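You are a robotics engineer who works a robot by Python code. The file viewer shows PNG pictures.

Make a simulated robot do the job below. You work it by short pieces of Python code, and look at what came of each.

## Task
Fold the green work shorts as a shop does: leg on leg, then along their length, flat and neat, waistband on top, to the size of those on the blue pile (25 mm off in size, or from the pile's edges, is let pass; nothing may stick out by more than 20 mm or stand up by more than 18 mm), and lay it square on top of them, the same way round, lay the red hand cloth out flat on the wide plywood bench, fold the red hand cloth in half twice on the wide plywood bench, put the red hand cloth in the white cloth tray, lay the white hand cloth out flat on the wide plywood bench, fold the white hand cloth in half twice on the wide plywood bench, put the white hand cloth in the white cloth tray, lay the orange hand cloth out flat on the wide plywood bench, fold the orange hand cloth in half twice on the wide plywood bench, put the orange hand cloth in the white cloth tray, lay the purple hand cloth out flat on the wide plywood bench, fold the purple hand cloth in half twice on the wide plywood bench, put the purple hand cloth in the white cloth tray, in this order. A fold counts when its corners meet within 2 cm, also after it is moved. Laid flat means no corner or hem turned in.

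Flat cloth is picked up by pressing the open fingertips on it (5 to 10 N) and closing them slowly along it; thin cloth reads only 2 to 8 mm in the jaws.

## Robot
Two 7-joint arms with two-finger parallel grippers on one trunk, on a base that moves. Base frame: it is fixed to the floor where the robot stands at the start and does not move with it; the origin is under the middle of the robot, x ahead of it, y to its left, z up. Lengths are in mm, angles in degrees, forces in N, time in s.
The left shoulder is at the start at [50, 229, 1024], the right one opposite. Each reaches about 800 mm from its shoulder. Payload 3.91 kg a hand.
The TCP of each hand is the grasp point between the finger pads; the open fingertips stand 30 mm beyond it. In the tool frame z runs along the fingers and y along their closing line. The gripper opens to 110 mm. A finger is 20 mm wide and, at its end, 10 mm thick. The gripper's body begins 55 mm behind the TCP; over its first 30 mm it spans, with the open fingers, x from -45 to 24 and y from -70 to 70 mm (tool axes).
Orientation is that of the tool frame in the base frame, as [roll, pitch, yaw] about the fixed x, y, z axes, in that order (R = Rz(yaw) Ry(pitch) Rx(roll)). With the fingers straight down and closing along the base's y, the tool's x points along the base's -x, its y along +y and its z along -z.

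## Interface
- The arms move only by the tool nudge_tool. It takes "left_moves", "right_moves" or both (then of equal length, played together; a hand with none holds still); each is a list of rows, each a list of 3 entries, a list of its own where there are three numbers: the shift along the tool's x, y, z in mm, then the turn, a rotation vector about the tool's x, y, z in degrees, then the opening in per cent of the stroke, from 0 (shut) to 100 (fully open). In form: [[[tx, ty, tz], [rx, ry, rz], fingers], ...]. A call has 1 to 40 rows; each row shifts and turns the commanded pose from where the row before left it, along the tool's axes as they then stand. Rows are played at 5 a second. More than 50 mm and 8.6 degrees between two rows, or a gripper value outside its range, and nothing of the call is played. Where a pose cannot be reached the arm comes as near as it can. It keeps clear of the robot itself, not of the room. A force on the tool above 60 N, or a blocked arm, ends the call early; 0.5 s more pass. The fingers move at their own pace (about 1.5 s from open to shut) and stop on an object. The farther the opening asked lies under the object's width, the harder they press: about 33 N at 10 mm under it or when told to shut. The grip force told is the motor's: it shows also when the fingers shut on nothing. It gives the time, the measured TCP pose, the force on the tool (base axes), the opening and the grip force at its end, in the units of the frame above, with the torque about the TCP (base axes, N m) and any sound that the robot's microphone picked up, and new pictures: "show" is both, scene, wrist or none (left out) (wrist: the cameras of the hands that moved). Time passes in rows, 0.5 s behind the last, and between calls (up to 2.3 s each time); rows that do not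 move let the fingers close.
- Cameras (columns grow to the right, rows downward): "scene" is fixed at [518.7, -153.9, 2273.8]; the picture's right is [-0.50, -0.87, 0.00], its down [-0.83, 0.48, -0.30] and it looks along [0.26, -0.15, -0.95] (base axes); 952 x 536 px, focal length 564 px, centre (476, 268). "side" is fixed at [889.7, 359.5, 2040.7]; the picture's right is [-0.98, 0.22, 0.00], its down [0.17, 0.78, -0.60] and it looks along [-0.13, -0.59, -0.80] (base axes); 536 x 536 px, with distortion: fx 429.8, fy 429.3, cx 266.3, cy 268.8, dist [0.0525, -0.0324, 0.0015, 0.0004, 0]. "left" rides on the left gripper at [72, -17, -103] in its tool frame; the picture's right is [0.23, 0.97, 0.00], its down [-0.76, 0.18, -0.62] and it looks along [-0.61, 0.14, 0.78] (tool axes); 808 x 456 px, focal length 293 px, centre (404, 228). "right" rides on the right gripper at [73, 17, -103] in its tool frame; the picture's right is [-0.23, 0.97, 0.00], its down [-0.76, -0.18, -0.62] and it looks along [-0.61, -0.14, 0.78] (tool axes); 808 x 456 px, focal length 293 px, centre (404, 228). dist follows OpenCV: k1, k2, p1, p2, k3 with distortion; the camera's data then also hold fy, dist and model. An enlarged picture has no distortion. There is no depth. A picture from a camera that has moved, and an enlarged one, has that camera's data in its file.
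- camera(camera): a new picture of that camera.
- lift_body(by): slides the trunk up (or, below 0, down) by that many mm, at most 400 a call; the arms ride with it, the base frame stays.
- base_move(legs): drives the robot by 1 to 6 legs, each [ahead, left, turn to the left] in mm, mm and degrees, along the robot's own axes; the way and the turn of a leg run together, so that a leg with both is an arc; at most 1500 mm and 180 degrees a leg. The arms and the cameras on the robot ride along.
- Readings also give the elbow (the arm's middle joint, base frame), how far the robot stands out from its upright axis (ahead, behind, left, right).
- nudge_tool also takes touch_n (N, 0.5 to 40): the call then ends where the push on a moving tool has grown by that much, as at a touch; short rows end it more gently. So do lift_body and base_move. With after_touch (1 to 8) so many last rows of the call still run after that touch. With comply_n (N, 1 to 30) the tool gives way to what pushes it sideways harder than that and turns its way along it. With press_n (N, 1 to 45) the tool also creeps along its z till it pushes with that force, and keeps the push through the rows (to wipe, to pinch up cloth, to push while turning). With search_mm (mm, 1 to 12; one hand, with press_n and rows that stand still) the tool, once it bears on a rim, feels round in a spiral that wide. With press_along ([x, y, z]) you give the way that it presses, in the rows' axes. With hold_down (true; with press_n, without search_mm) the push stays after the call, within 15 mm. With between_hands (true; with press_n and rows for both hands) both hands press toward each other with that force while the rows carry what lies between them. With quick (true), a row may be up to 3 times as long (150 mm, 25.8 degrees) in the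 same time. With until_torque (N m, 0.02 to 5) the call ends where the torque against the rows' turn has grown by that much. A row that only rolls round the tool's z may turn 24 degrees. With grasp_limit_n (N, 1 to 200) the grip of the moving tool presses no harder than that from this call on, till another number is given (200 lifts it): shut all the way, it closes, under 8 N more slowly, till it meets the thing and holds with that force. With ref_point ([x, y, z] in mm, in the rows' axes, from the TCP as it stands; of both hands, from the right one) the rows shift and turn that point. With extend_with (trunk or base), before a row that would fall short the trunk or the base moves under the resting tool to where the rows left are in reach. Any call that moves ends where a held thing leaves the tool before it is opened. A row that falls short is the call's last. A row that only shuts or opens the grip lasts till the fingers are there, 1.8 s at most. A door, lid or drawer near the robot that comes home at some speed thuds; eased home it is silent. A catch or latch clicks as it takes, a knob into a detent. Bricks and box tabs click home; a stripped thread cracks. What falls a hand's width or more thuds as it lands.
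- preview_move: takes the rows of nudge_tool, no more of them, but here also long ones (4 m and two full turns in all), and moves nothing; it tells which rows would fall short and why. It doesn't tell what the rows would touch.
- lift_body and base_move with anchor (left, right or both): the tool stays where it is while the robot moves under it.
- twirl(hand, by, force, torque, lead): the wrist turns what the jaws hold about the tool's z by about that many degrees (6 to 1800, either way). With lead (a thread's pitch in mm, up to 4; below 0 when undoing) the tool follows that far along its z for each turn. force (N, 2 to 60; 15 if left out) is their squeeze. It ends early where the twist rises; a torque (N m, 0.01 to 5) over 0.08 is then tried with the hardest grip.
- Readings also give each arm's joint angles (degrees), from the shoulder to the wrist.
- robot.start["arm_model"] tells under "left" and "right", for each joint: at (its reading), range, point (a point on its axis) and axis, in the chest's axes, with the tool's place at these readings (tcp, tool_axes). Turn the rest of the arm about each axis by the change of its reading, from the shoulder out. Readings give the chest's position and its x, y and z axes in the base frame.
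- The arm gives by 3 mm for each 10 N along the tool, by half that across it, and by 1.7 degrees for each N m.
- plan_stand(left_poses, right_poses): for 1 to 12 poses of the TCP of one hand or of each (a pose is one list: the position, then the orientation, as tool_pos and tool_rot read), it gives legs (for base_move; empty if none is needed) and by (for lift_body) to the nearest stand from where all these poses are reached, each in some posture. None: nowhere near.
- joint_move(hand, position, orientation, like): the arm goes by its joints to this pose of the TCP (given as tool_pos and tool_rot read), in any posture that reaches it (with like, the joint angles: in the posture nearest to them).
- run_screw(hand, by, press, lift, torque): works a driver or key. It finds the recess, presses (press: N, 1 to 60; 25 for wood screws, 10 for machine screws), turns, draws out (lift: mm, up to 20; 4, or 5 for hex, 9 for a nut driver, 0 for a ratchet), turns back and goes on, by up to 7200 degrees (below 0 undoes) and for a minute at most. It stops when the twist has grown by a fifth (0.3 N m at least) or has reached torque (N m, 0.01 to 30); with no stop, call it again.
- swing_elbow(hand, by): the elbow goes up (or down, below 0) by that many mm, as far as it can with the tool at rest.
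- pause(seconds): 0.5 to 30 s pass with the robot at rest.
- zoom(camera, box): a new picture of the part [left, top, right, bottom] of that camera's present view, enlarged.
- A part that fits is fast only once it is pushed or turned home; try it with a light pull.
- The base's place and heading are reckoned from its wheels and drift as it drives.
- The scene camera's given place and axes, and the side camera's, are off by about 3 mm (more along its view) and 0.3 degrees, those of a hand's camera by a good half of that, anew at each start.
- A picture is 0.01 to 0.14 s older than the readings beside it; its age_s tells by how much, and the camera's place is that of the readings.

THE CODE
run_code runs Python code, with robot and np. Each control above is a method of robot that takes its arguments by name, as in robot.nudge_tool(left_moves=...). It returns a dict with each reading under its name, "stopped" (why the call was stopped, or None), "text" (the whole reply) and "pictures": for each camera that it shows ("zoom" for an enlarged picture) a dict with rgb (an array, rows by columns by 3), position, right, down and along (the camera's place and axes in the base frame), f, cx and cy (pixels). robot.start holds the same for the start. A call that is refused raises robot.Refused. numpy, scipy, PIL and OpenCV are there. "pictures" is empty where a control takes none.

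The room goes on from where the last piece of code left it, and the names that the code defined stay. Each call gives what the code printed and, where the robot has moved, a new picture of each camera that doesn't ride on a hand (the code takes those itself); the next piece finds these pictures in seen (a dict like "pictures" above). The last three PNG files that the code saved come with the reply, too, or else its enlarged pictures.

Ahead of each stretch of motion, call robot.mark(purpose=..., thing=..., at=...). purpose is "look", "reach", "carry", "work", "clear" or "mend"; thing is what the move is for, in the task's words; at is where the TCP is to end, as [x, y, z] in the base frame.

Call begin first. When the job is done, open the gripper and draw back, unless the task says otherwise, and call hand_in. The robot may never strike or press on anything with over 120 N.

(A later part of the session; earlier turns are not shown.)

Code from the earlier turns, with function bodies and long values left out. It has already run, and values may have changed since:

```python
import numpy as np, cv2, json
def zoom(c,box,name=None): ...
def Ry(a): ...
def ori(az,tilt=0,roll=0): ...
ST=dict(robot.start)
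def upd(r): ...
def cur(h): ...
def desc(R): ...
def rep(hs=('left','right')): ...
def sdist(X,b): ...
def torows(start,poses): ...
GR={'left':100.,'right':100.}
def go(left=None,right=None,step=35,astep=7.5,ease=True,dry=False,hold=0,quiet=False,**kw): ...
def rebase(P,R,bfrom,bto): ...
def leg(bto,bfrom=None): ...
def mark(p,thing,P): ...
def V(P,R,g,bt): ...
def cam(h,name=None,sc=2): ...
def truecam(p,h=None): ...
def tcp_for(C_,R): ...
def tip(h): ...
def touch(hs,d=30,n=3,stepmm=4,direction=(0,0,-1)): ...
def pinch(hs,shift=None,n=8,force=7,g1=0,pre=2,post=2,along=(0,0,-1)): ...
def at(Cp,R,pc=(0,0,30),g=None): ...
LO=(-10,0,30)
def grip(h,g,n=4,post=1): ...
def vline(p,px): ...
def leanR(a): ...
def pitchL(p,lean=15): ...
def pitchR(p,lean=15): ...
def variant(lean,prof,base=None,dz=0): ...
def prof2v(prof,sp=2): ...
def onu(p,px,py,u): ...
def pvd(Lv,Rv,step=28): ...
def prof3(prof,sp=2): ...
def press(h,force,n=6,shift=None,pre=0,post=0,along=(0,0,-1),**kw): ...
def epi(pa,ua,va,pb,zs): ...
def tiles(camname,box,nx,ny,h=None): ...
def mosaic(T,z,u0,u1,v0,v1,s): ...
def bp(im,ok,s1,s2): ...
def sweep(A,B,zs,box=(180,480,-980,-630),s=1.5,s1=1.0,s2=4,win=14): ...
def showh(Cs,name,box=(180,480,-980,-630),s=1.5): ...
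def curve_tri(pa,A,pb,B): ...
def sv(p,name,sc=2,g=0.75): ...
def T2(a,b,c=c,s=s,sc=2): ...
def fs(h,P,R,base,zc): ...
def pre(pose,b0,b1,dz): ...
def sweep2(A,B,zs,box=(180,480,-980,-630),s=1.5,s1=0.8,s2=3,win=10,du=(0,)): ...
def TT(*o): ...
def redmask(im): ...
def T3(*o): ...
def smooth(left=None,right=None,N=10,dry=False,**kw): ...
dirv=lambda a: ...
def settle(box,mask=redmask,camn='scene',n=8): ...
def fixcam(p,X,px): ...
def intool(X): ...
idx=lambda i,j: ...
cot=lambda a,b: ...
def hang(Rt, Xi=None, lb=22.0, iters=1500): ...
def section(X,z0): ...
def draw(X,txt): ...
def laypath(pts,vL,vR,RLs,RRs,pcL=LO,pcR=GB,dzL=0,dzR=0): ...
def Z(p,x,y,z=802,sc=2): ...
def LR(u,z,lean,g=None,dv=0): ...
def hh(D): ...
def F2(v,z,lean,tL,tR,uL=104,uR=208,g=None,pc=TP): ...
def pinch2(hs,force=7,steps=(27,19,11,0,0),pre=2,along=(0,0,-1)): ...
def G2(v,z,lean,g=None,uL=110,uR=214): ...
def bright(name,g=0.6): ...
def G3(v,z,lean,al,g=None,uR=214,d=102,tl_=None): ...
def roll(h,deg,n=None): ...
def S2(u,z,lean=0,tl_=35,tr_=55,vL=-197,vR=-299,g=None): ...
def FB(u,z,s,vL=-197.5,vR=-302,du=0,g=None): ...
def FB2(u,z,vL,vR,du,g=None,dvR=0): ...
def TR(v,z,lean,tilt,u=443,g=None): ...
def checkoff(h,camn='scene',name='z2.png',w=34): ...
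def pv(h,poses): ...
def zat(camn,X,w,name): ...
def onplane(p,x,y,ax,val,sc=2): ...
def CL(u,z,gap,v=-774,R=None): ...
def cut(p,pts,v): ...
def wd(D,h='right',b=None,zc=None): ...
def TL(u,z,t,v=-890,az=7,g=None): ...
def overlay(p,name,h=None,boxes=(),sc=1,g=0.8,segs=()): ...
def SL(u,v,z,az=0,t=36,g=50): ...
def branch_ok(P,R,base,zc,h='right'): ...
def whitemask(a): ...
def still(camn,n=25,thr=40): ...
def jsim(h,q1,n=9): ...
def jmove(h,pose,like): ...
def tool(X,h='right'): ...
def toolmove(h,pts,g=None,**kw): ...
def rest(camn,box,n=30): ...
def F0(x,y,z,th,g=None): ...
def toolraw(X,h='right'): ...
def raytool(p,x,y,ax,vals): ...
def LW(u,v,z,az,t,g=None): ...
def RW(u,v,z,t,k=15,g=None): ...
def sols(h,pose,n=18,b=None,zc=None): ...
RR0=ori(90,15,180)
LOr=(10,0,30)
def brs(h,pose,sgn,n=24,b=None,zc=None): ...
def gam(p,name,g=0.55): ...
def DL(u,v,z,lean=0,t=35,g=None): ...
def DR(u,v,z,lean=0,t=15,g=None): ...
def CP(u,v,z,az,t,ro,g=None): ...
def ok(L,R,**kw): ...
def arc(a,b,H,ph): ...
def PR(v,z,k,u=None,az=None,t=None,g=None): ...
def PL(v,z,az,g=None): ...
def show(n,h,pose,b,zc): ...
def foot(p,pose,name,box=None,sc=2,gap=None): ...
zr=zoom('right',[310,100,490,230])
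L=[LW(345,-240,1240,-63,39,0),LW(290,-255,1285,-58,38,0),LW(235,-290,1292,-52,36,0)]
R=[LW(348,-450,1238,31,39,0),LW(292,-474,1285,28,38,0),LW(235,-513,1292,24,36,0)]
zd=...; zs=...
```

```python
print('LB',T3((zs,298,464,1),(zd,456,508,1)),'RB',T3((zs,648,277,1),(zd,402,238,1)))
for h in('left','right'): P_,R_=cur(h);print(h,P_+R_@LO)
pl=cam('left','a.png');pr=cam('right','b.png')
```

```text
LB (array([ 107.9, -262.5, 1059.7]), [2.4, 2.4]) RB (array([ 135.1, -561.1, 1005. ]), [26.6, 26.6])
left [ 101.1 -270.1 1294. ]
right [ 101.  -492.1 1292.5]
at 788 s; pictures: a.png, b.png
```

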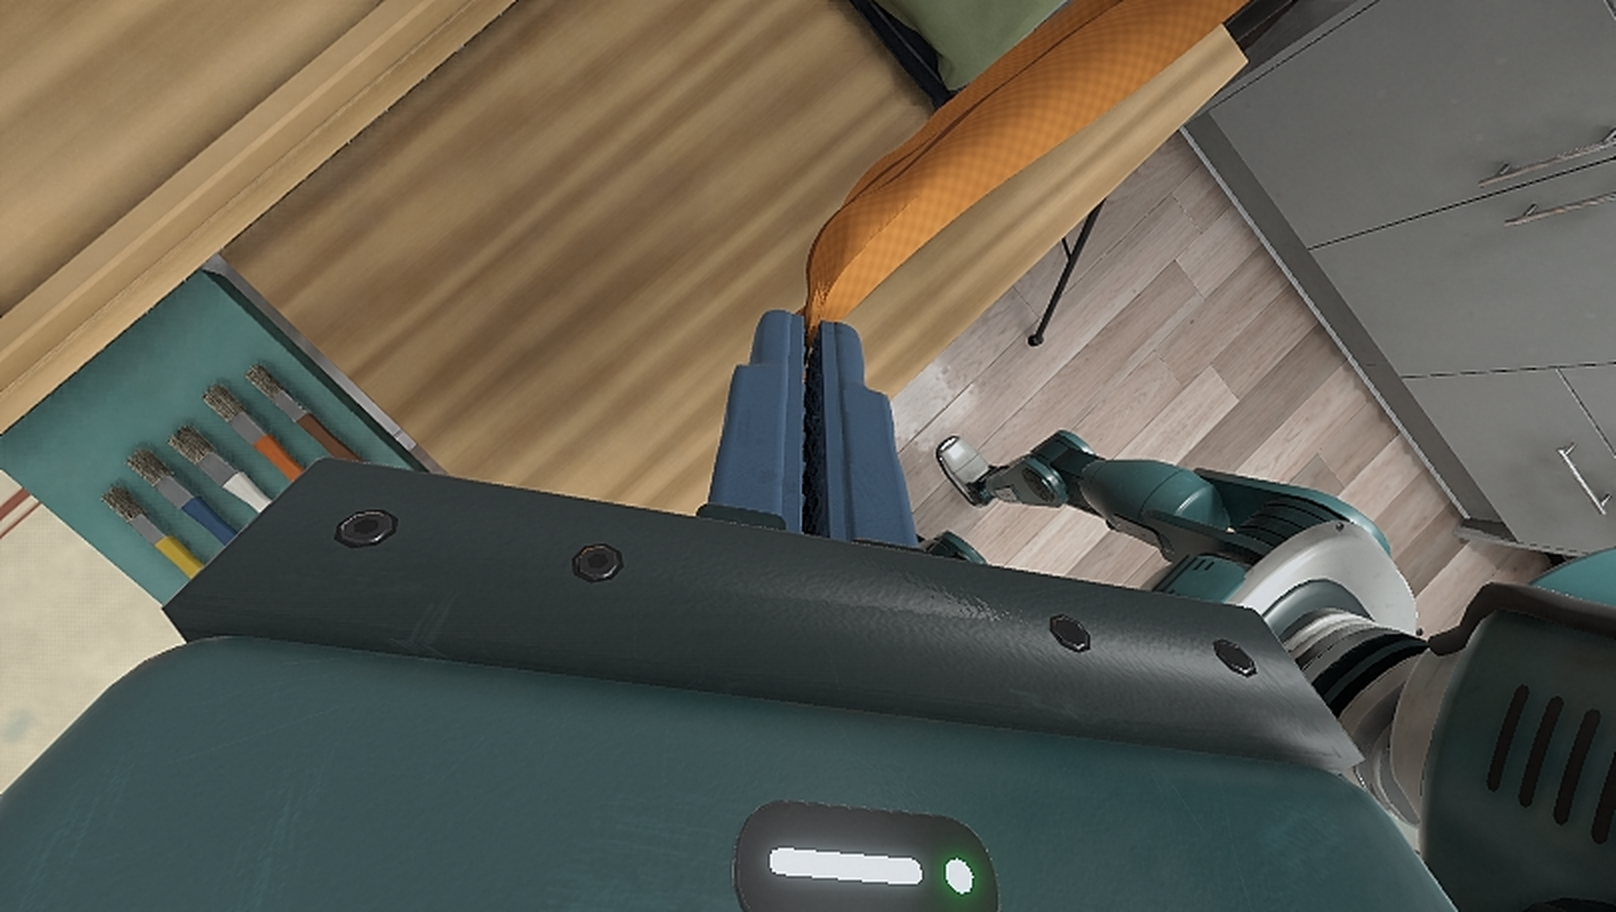

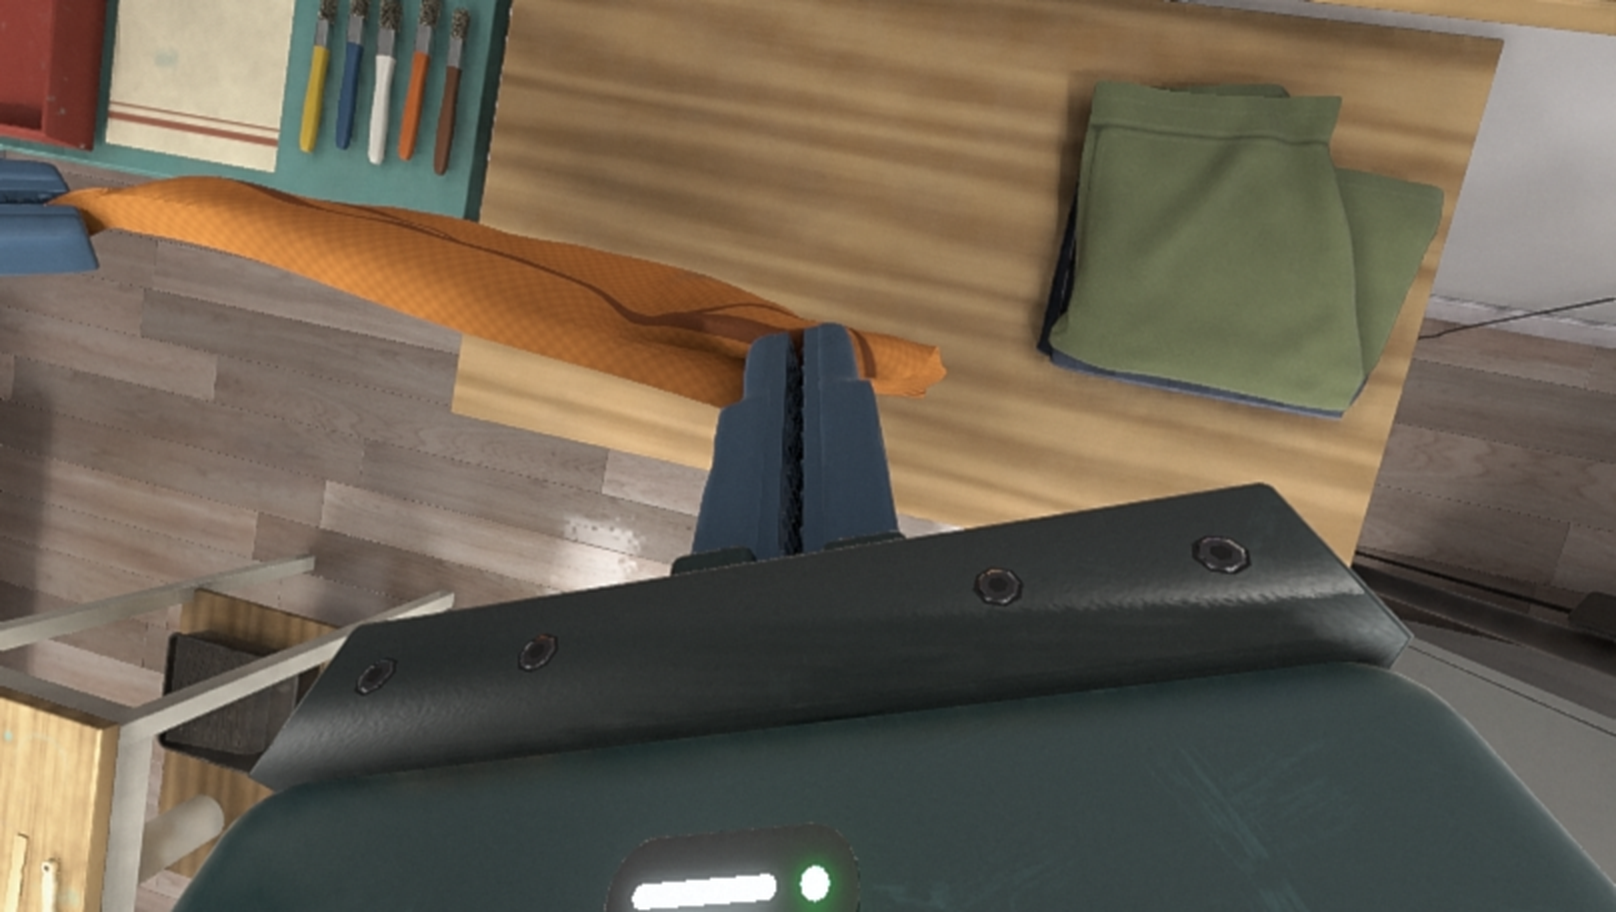

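```python
mark('work','orange hand cloth',LW(54,-528,808,22,28)[0])
upd(robot.lift_body(by=-148));rep()
vL,vR=-300,-528
path=[(200,1120,-44,45,20),(275,1085,-33,54,18),(328,1053,-30,61,17),(309,1038,-30,60,17),(270,1018,-34,55,18),(190,945,-44,44,20),(95,853,-56,33,22),(56,816,-60,30,23),(50,808,-60,29,23)]
L=[LW(u,vL+(8 if i==0 else 0),z,az,t,0) for i,(u,z,az,t,azr) in enumerate(path)]
R=[LW(u,vR+(10 if i==0 else 0),z,azr,t,0) for i,(u,z,az,t,azr) in enumerate(path)]
ok(L,R,step=24,astep=5);D=go(L,R,step=24,astep=5,dry=True);print(hh(D),wd(D,'left'),wd(D,'right'))
```

```text
t 790.1 stopped None base [-402.9 -480.5    0. ] chest z 1131.3
  left [  95.8 -263.1 1176.5] [-52.5  35.9  -0.4] w 2.5 gf 28.8 F [ 0.1  0.1 -1.3] q [123.  60. -97.  96. -62.  75. -13.] elb [-204.    8. 1224.]
  right [  92.4 -495.6 1174.7] [23.4 36.1 -0.3] w 2.5 gf 6.2 F [ 0.2 -0.3 -0.6] q [  95.   17.  -59.   98.   69. -101. -130.] elb [ -51. -781. 1169.]
rows 27 {'left': {('body', 'shelf'): (16, 10), ('body', 'lip'): (16, 10), ('fing', 'bench'): (8, 26)}, 'right': {('fing', 'bench'): (8, 26)}}
every row is in reach
rows 27 {'left': {('body', 'shelf'): (16, 10), ('body', 'lip'): (16, 10), ('fing', 'bench'): (8, 26)}, 'right': {('fing', 'bench'): (8, 26)}}
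every row is in reach
[142, 144, 146, 147, 148, 147, 146, 145, 145, 146, 146, 145, 146, 147, 148, 148, 148, 148, 148, 148, 148, 147, 147, 147, 147, 147, 145] [439, 448, 456, 465, 474, 479, 484, 490, 500, 516, 522, 505, 491, 479, 468, 459, 451, 443, 434, 425, 417, 409, 402, 394, 385, 379, 377] [432, 438, 445, 453, 461, 468, 476, 485, 496, 512, 519, 503, 487, 472, 460, 448, 438, 429, 419, 409, 401, 393, 386, 378, 370, 366, 366]
at 790 s; pictures: scene, side
```

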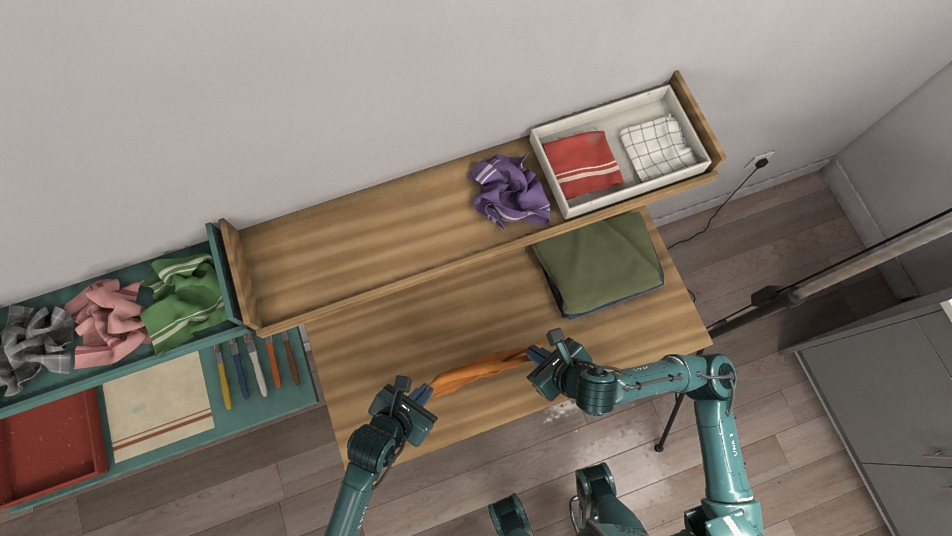

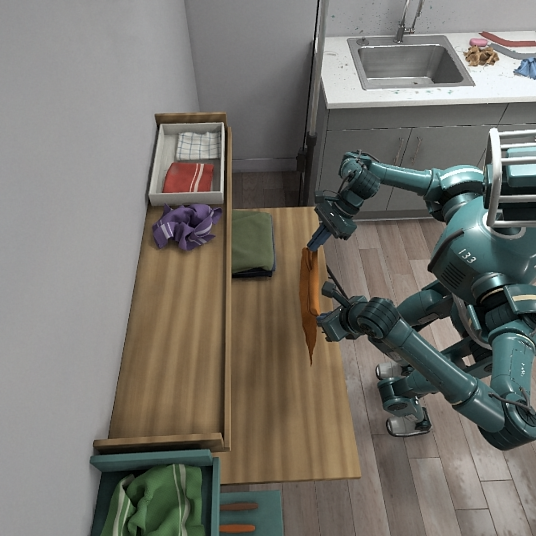

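```python
path=[(200,1120,-44,45,20),(272,1088,-33,54,18),(321,1062,-30,61,17),(304,1043,-30,60,17),(266,1018,-34,55,18),(186,945,-44,44,20),(92,853,-56,33,22),(52,816,-60,30,23),(44,808,-60,29,23)]
L=[LW(u,vL+(8 if i==0 else 0),z,az,t,0) for i,(u,z,az,t,azr) in enumerate(path)]
R=[LW(u,vR+(10 if i==0 else 0),z,azr,t,0) for i,(u,z,az,t,azr) in enumerate(path)]
st=[26,24,15,10,18,24,24,18,8]
if ok(L,R,step=st,astep=5):
    go(L,R,step=st,astep=5)
    zs=zoom('scene',[380,240,600,430]);gam(zs,'a.png',0.8)
    zd=zoom('side',[215,250,355,390]);gam(zd,'b.png',0.8)
```

```text
rows 31 {'left': {('body', 'shelf'): (15, 10), ('body', 'lip'): (15, 10), ('fing', 'bench'): (8, 30)}, 'right': {('fing', 'bench'): (8, 30)}}
every row is in reach
{"left joints allow a turn about the tool's z of": [160.0, -180.0], "right joints allow a turn about the tool's z of": [210.0, -100.0]}
t 797.0 stopped None base [-402.9 -480.5    0. ] chest z 1128.9
  left [  41.1 -294.6  837.7] [-60.3  29.1  -0.4] w 2.5 gf 28.4 F [-0.8 -1.2 -0.9] q [  93.   61. -118.  113.  -93.   37.  -10.] elb [-186.   13. 1129.]
  right [  38.5 -530.6  838.8] [23.3 29.1  0.4] w 2.6 gf 6.9 F [ 0.1  1.5 -0.1] q [  59.   31.  -80.  115.   38.  -79. -121.] elb [-114. -849.  988.]
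at 797 s; pictures: scene, side, a.png, b.png
```

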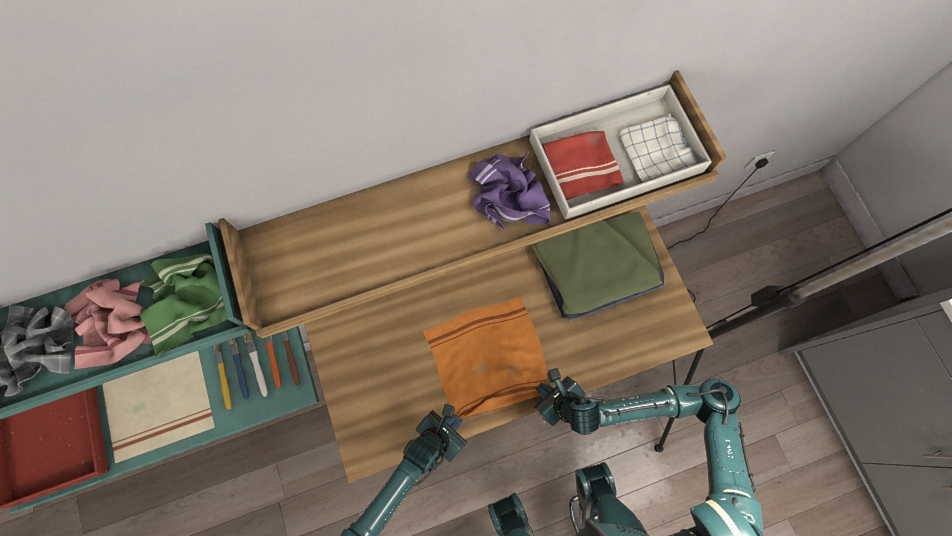

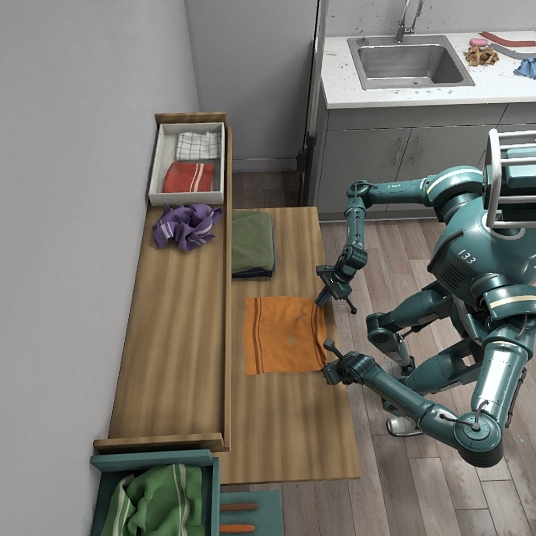

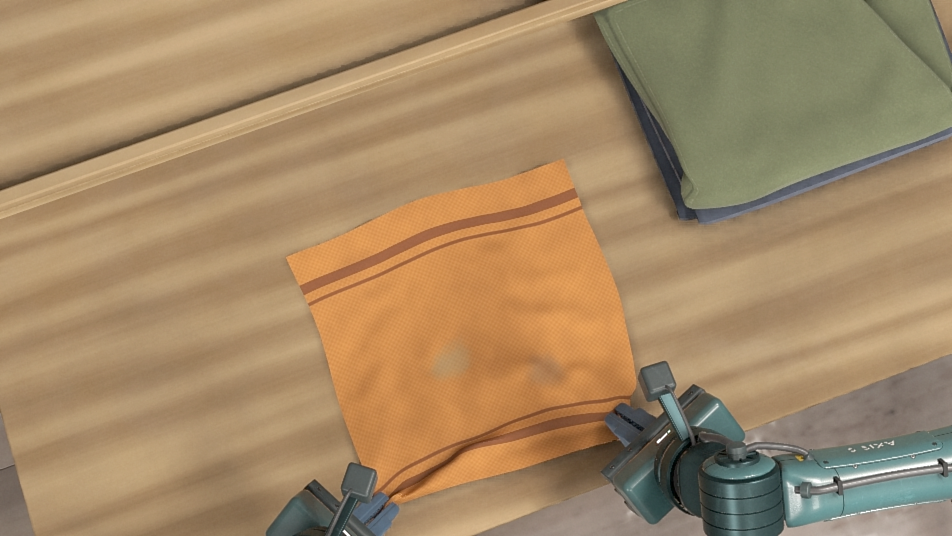

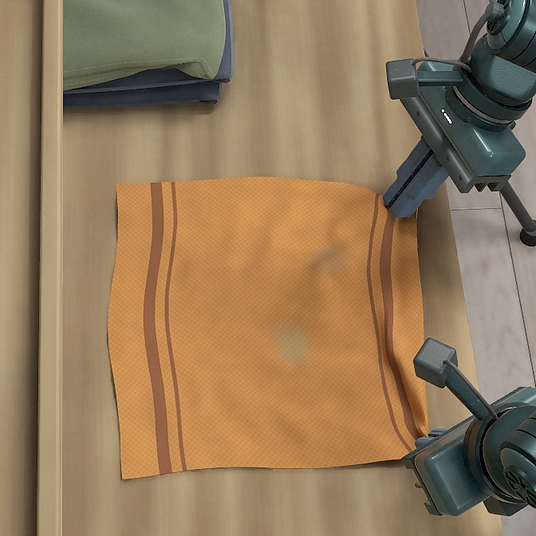

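```python
L=[LW(42,vL,813,-60,29,14),LW(37,vL+2,820,-61,29,32),LW(45,vL+22,862,-68,27,34),LW(95,vL+50,905,-80,22,36)]
R=[LW(44,vR,811,23,29,12),LW(43,vR-1,816,23,29,20),LW(45,vR-15,860,18,27,26),LW(70,vR-55,905,-8,18,32)]
st=[4,5,20,30]
if ok(L,R,step=st):
    mark('clear','orange hand cloth',R[-1][0]);go(L,R,step=st)
    zs=zoom('scene',[380,250,600,440]);gam(zs,'a.png',0.8)
    zd=zoom('side',[215,260,355,400]);gam(zd,'b.png',0.8)
    pl=cam('left','c.png')
```

```text
rows 11 {'left': {('fing', 'bench'): (8, 0)}, 'right': {('fing', 'bench'): (8, 0)}}
every row is in reach
{"left joints allow a turn about the tool's z of": [120.0, -230.0], "right joints allow a turn about the tool's z of": [280.0, -80.0]}
t 799.7 stopped None base [-402.9 -480.5    0.1] chest z 1130.1
  left [  94.4 -248.2  937.7] [-80.   22.2  -0. ] w 38.7 gf 0.1 F [-0.   0.6 -0.5] q [ 102.   57. -110.   95.  -67.   65.  -49.] elb [-172.    1. 1162.]
  right [  70.7 -582.7  937.3] [-8.  17.9 -0. ] w 34.3 gf 0.0 F [-0.3 -0.5 -0.6] q [  69.   28.  -67.  108.   57. -104. -103.] elb [ -85. -836. 1035.]
at 800 s; pictures: scene, side, a.png, b.png, c.png
```

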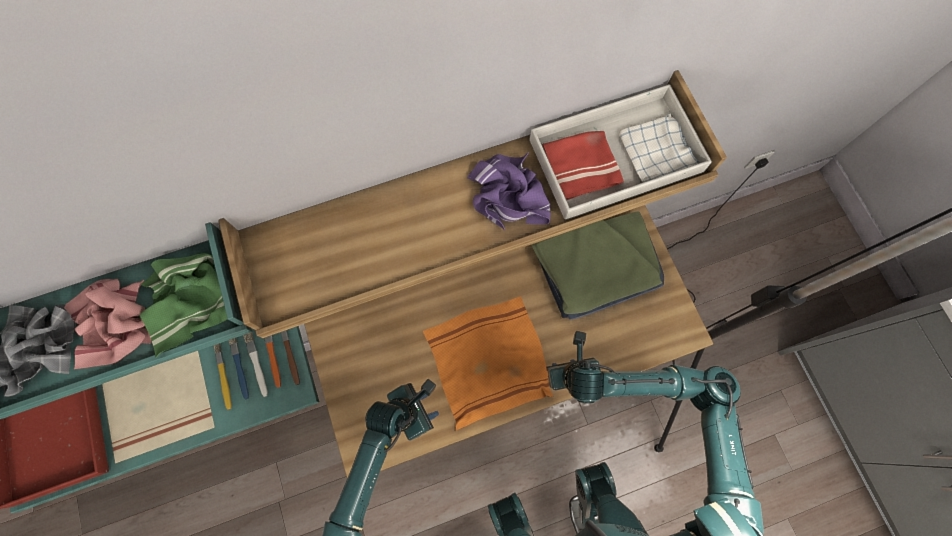

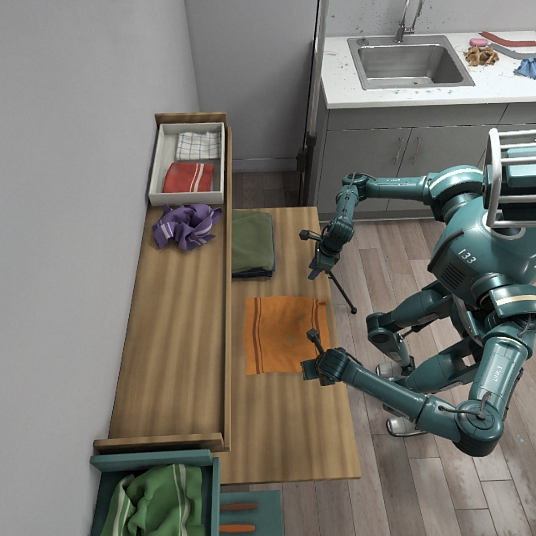

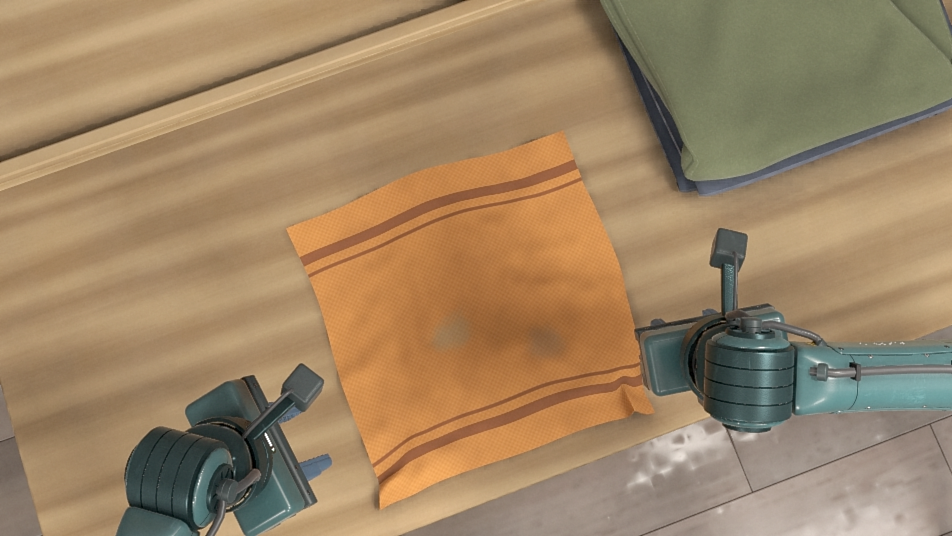

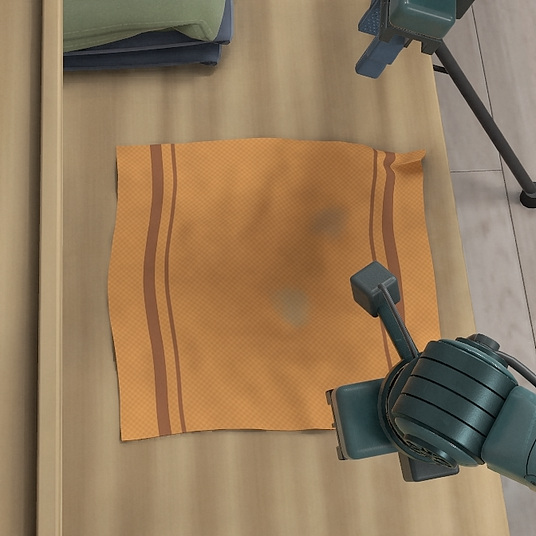

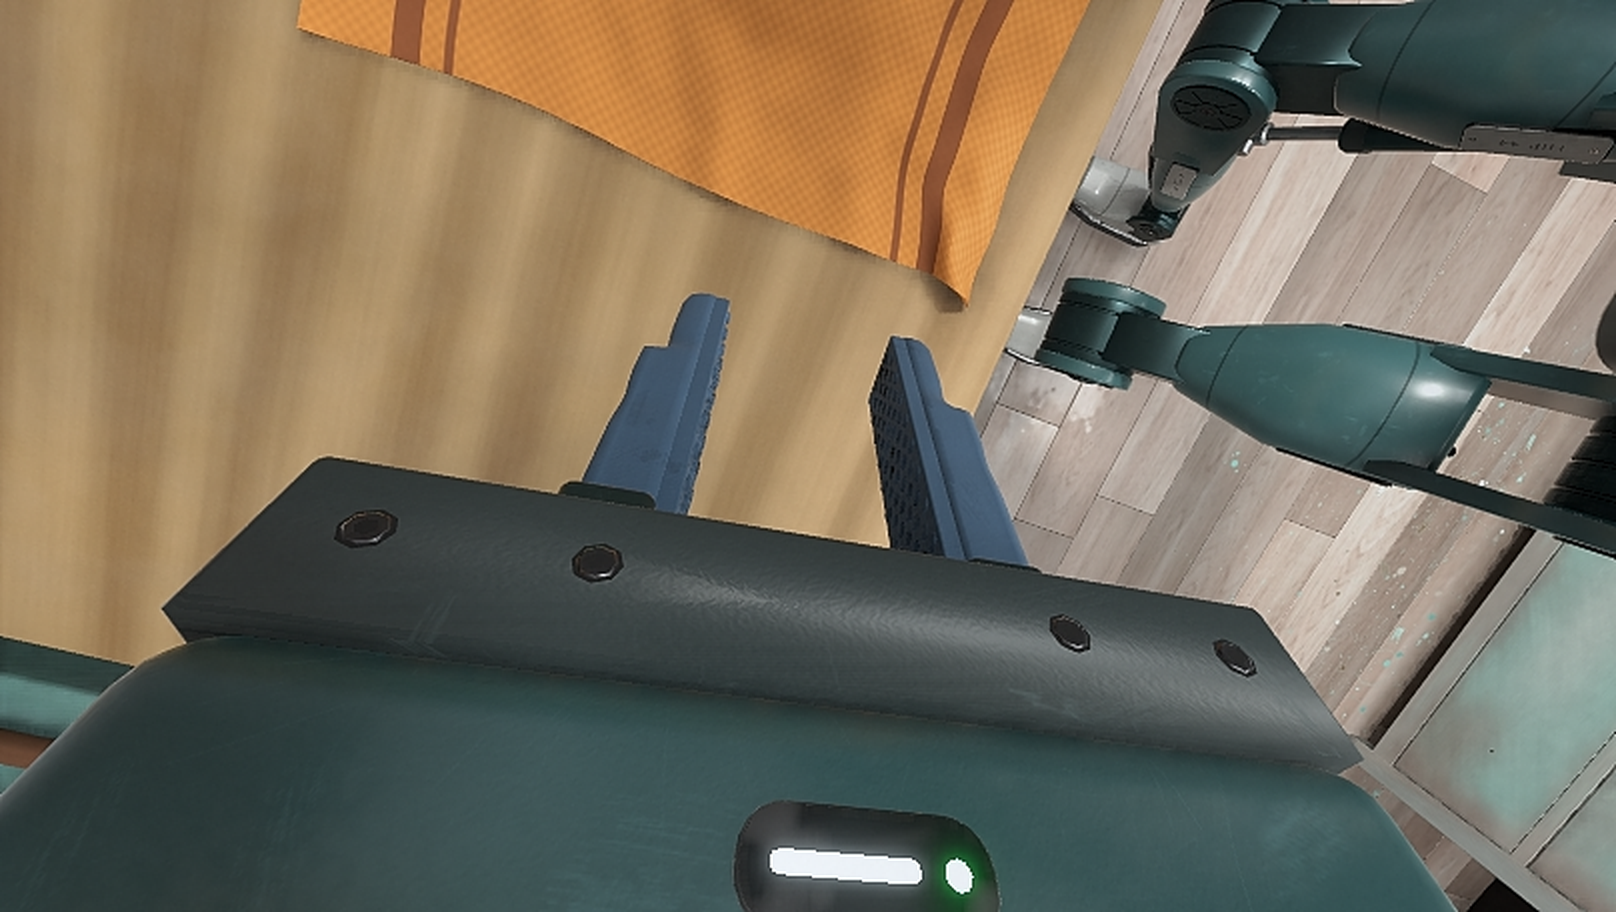

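```python
cs={'FL':((287,228),(121,441)),'FR':((564,131),(116,145)),'NR':((655,413),(427,151))}
for k,(a,b) in cs.items(): print(k,T3((zs,*a,1),(zd,*b,1)),Z(zs,*a,803,1))
print('NL',Z(zs,380,510,808,1))
for k,a in {'Lstripe far':(310,276),'Lstripe near':(372,465),'Rstripe far':(582,180),'Rstripe near':(638,364),'Lmid':(338,371),'Rmid':(620,270),'farmid':(420,170),'nearmid':(520,451)}.items(): print(k,Z(zs,*a,802,1))
z1=zat('scene',(35,-545,805),14,'a.png');z2=zat('side',(35,-545,805),12,'b.png')
pr=cam('right','c.png')
```

```text
FL (array([ 295.3, -292.6,  805.4]), [0.9, 0.9]) [ 296.7 -292.8  803. ]
FR (array([ 293.3, -569.5,  810.2]), [0.0, 0.0]) [ 294.9 -570.7  803. ]
NR (array([  19.5, -549.5,  812.5]), [2.2, 2.2]) [  21.7 -551.8  803. ]
NL [  27.5 -290.2  808. ]
Lstripe far [ 246.8 -298.6  802. ]
Lstripe near [  66.7 -296.2  802. ]
Rstripe far [ 244.8 -569.4  802. ]
Rstripe near [  67.6 -554.1  802. ]
Lmid [ 155.7 -294.7  802. ]
Rmid [ 153.2 -571.   802. ]
farmid [ 306.4 -428.8  802. ]
nearmid [  32.5 -425.2  802. ]
at 800 s; pictures: a.png, b.png, c.png
```

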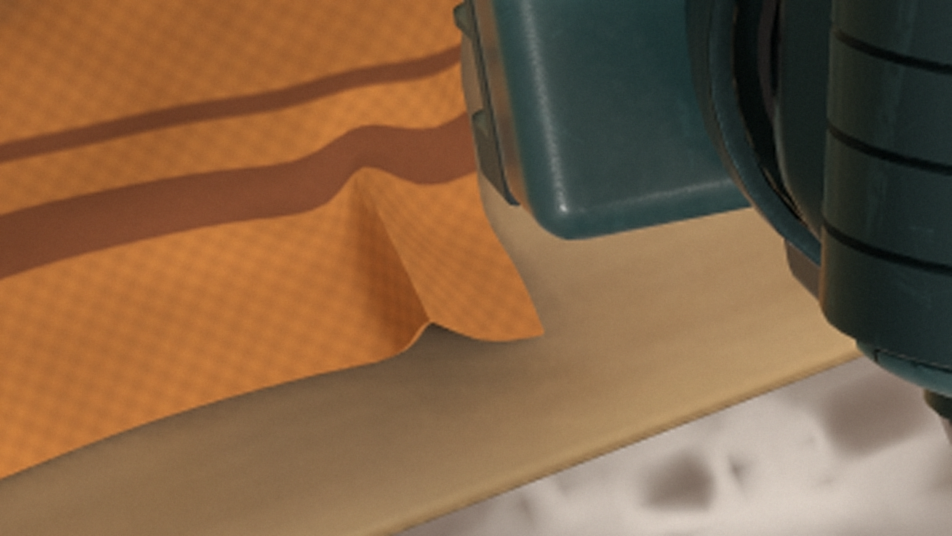

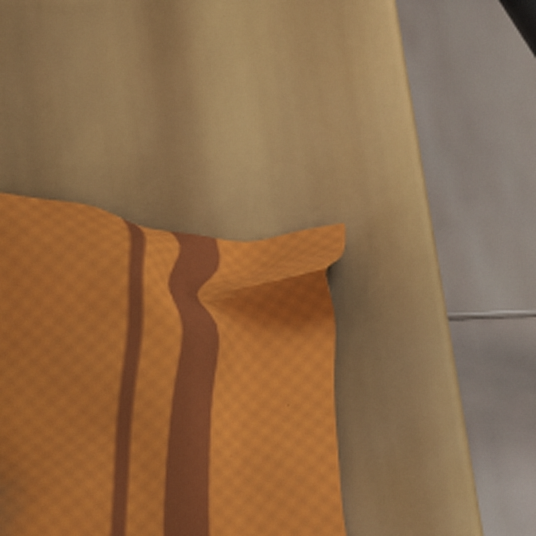

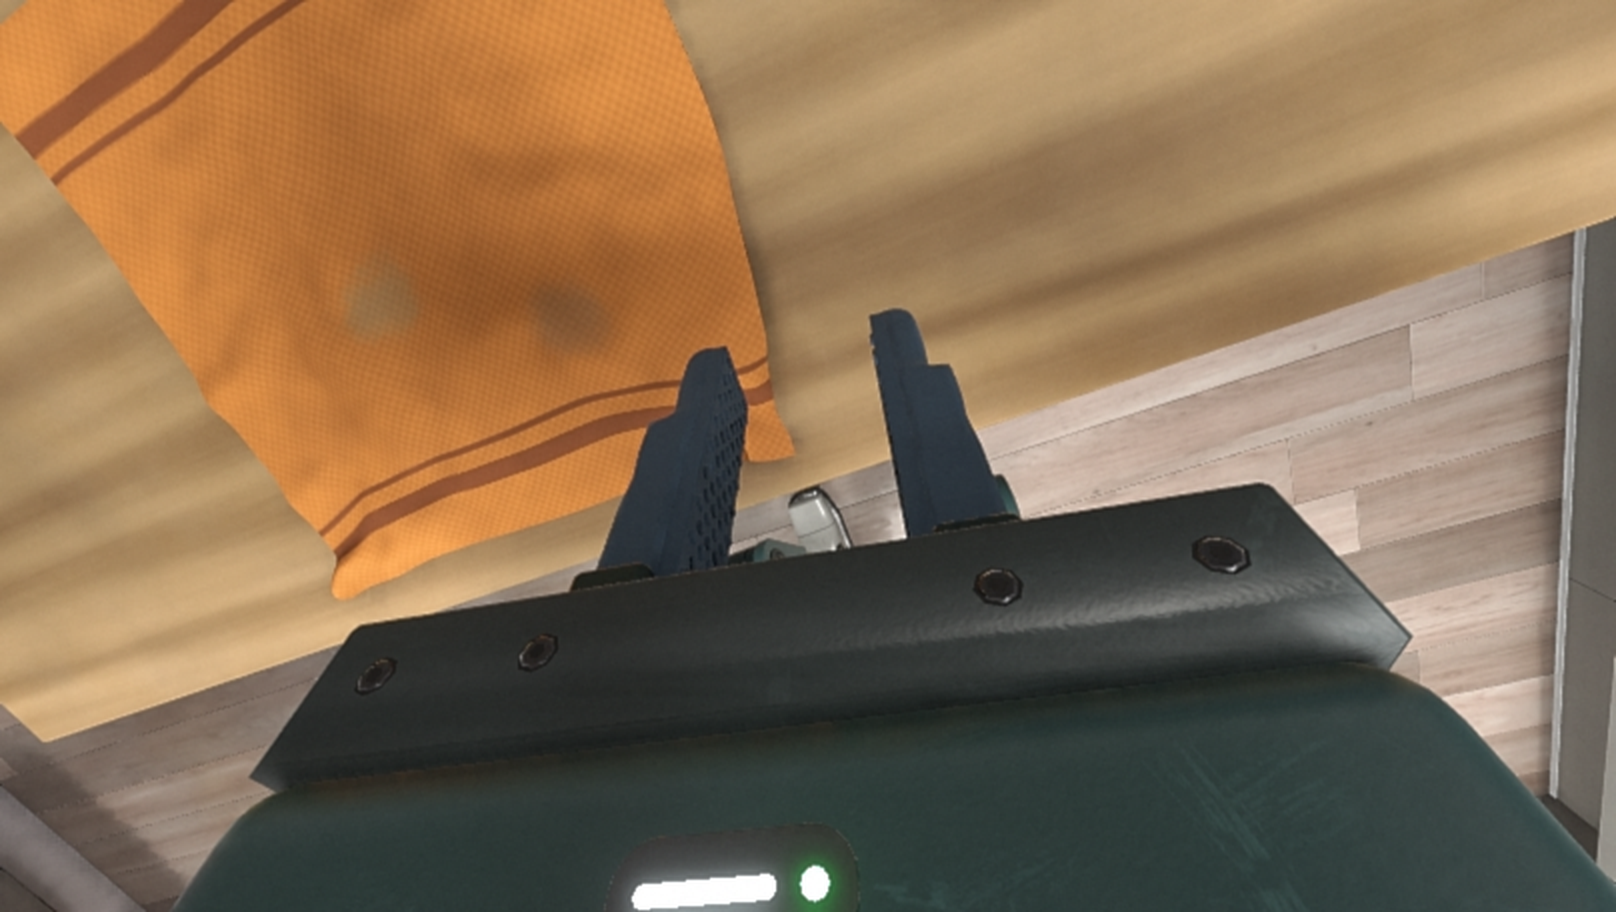

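```python
print('ridge front',T3((z1,432,322,1),(z2,328,268,1)),'ridge back',T3((z1,366,180,1),(z2,200,297,1)),'tip',T3((z1,543,335,1),(z2,344,223,1)),'foot',T3((z1,400,354,1),(z2,336,340,1)))
tr=truecam(pr,'right')
print(Z(tr,794,456,806),Z(tr,767,357,802),Z(zs,638,364,802,1),Z(tr,322,533,802),Z(tr,57,182,802))
tl=truecam(pl,'left');print('left cam',Z(tl,893,261,802),Z(tl,452,74,802),Z(tl,298,28,803),Z(tl,967,307,808))
```

```text
ridge front (array([  27.6, -531.7,  825.8]), [1.4, 1.4]) ridge back (array([  52.8, -532. ,  815.3]), [0.6, 0.6]) tip (array([  20.4, -549. ,  815.8]), [1.0, 1.0]) foot (array([  24.7, -527.8,  804.1]), [2.2, 2.2])
[  21.4 -547.6  806. ] [  68.1 -552.2  802. ] [  67.6 -554.1  802. ] [  60.6 -292.   802. ] [ 244. -287.  802.]
left cam [  63.5 -301.9  802. ] [ 243.6 -298.5  802. ] [ 294.1 -291.5  803. ] [  27.  -296.4  808. ]
at 800 s; pictures: none, as the robot has not moved
```

```python
z3=zat('scene',(38,-300,805),14,'a.png');z4=zoom('left',[420,80,530,180]);gam(z4,'b.png',0.8);z5=zoom('right',[130,240,240,320]);gam(z5,'c.png',0.8)
```

```text
at 800 s; pictures: a.png, b.png, c.png
```

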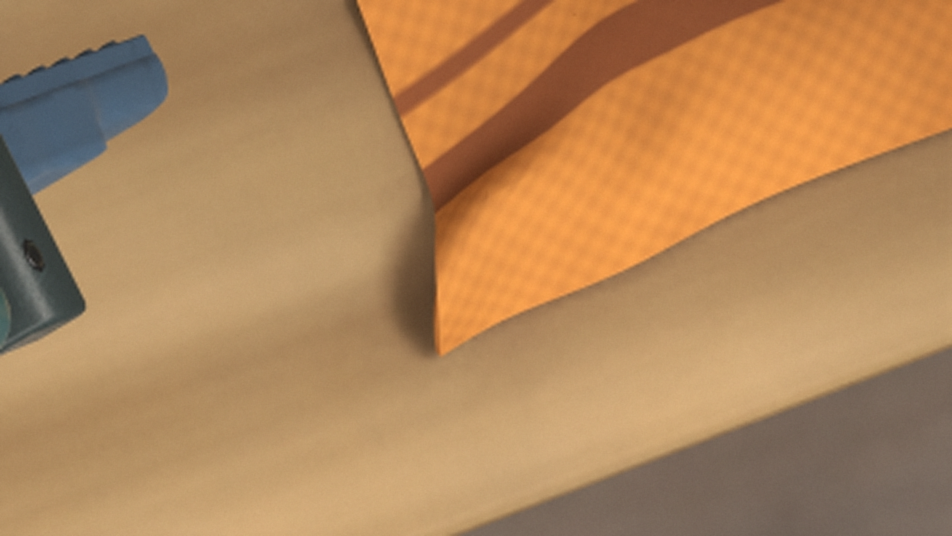

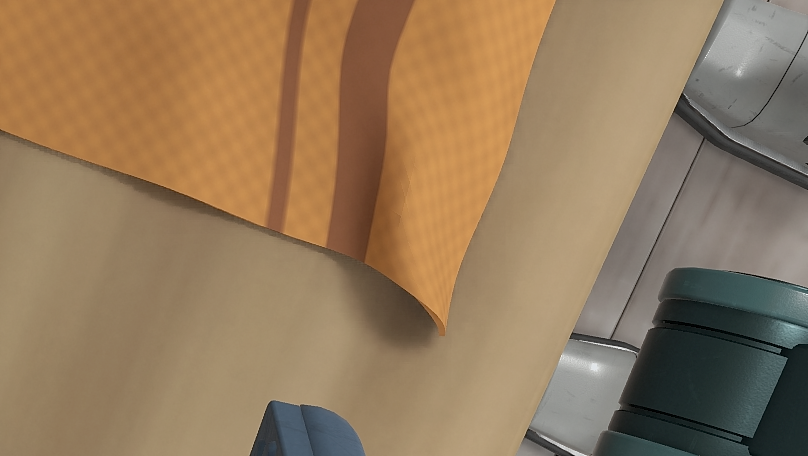

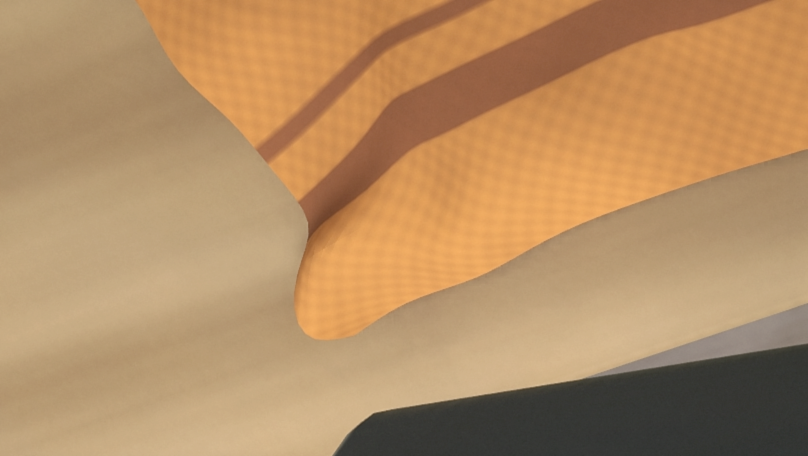

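```python
RL0=ori(-90,15)
print(desc(RR0))
L=[at((125,-270,890),ori(-86,18),LO,36),at((150,-295,860),RL0,LO,36),at((154,-303,845),RL0,LO,36)]
R=[CP(48,-555,865,-4,8,0,18),CP(36,-533,830,0,0,0,11),CP(35,-529.5,808,0,0,0,11)]
if ok(L,R,step=[30,22,10]):
    mark('work','orange hand cloth',R[-1][0]);go(L,R,step=[30,22,10])
    z2=zat('side',(35,-535,805),12,'a.png');zr=zoom('right',[310,100,490,230]);gam(zr,'b.png',0.8)
```

```text
[ 90.  15. 180.]
rows 8 {'left': {}, 'right': {('fing', 'bench'): (8, 7)}}
every row is in reach
{"left joints allow a turn about the tool's z of": [110.0, -240.0], "right joints allow a turn about the tool's z of": [290.0, -60.0]}
t 802.1 stopped None base [-402.9 -480.5    0. ] chest z 1130.1
  left [ 153.1 -304.5  876.3] [-89.6  14.7   0.4] w 38.7 gf 0.0 F [-0.7  0.6 -0.3] q [  95.   37. -111.   75.  -68.   65.  -58.] elb [ -92.  -80. 1144.]
  right [  35.2 -530.1  837.1] [0.  0.3 0. ] w 12.3 gf 0.1 F [-0.1 -0.8 -0.7] q [  61.   19.  -72.   95.   63.  -99. -111.] elb [ -87. -792.  990.]
at 802 s; pictures: scene, side, a.png, b.png
```

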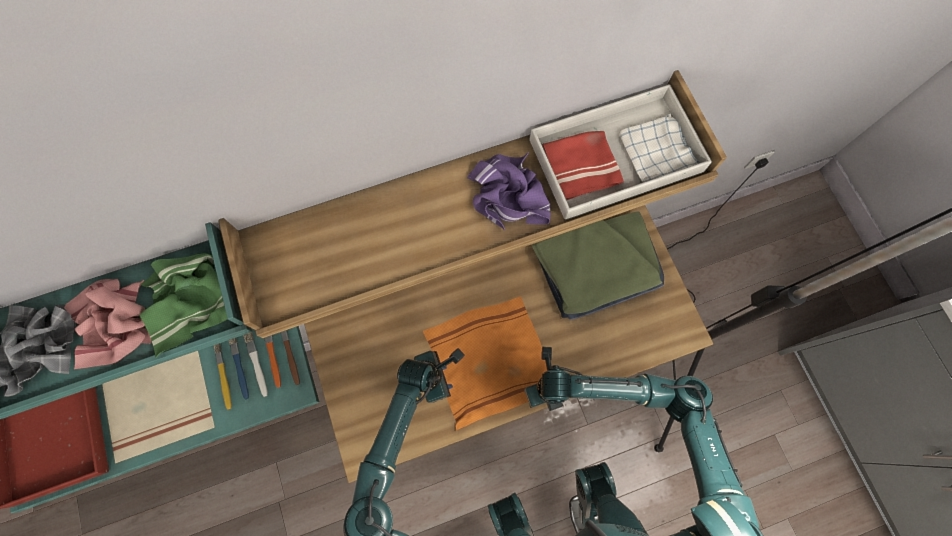

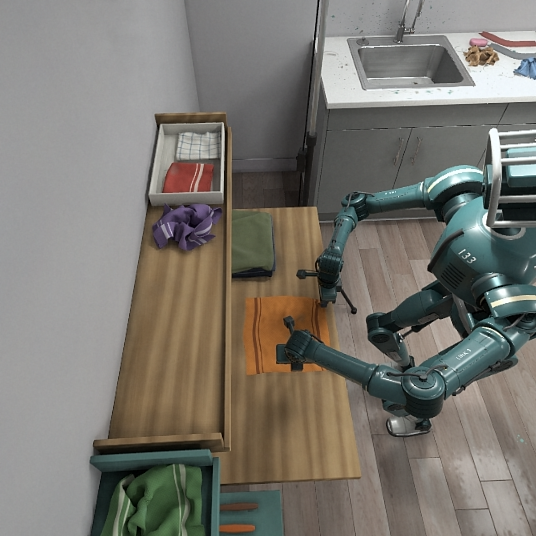

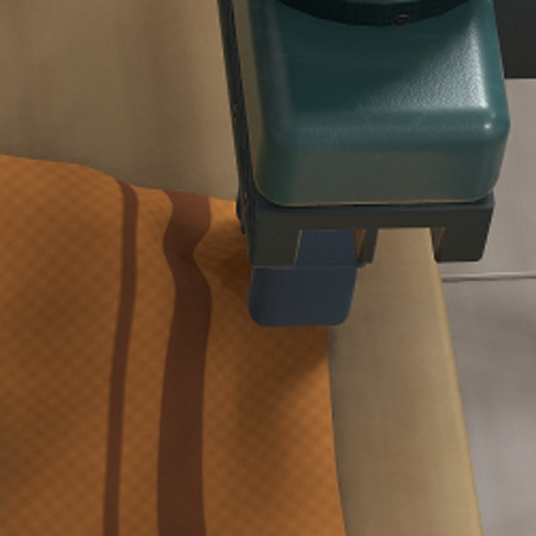

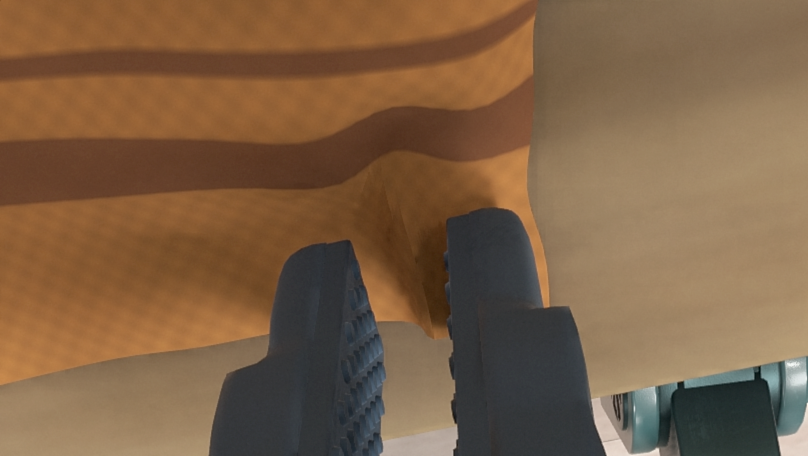

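```python
P,R_=cur('right');s=(R_.T@np.array([0,-1.9,0])).round(3).tolist();z0=[0,0,0]
rows=[[z0,z0,11]]*2+[[s,z0,g] for g in (14.5,18,21.5,25)]+[[z0,z0,25]]
r=upd(robot.nudge_tool(right_moves=rows,press_n=4));GR['right']=25;rep(['right'])
zr=zoom('right',[310,100,490,230]);gam(zr,'a.png',0.8)
R=[CP(36,-538,822,0,0,0,25),at((80,-555,865),ori(-40,0)@Ry(6),LOr,32),at((150,-563,858),RR0,LOr,36),at((156,-561,845),RR0,LOr,36)]
print([desc(x[1]).round() for x in R])
if ok(None,R,step=[14,35,35,14],astep=8.3):
    mark('reach','orange hand cloth',at((156,-561,802),RR0,LOr)[0]);go(None,R,step=[14,35,35,14],astep=8.3)
    z1=zat('side',(35,-535,805),12,'b.png');zs=zoom('scene',[380,250,600,440]);gam(zs,'c.png',0.8)
```

```text
t 803.7 stopped None base [-402.9 -480.5    0.1] chest z 1130.1
  right [  36.1 -536.8  832.2] [-0.   0.4 -0. ] w 26.8 gf 0.1 F [0.  0.5 3.1] q [  60.   20.  -72.   96.   62.  -98. -111.] elb [ -90. -798.  988.]
[array([0., 0., 0.]), array([-40.,   6.,  -0.]), array([ 90.,  15., 180.]), array([ 90.,  15., 180.])]
rows 16 {'right': {('fing', 'bench'): (7, 0)}}
every row is in reach
{"right joints allow a turn about the tool's z of": [250.0, -120.0]}
t 807.4 stopped None base [-402.9 -480.5    0.1] chest z 1130.5
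  right [ 156.7 -559.3  873.6] [  91.3   14.7 -178.9] w 40.3 gf 0.1 F [ 0.  -0.7 -0.3] q [ 66.  18. -60.  69.  71. -90. -47.] elb [ -73. -785. 1015.]
at 807 s; pictures: scene, side, a.png, b.png, c.png
```

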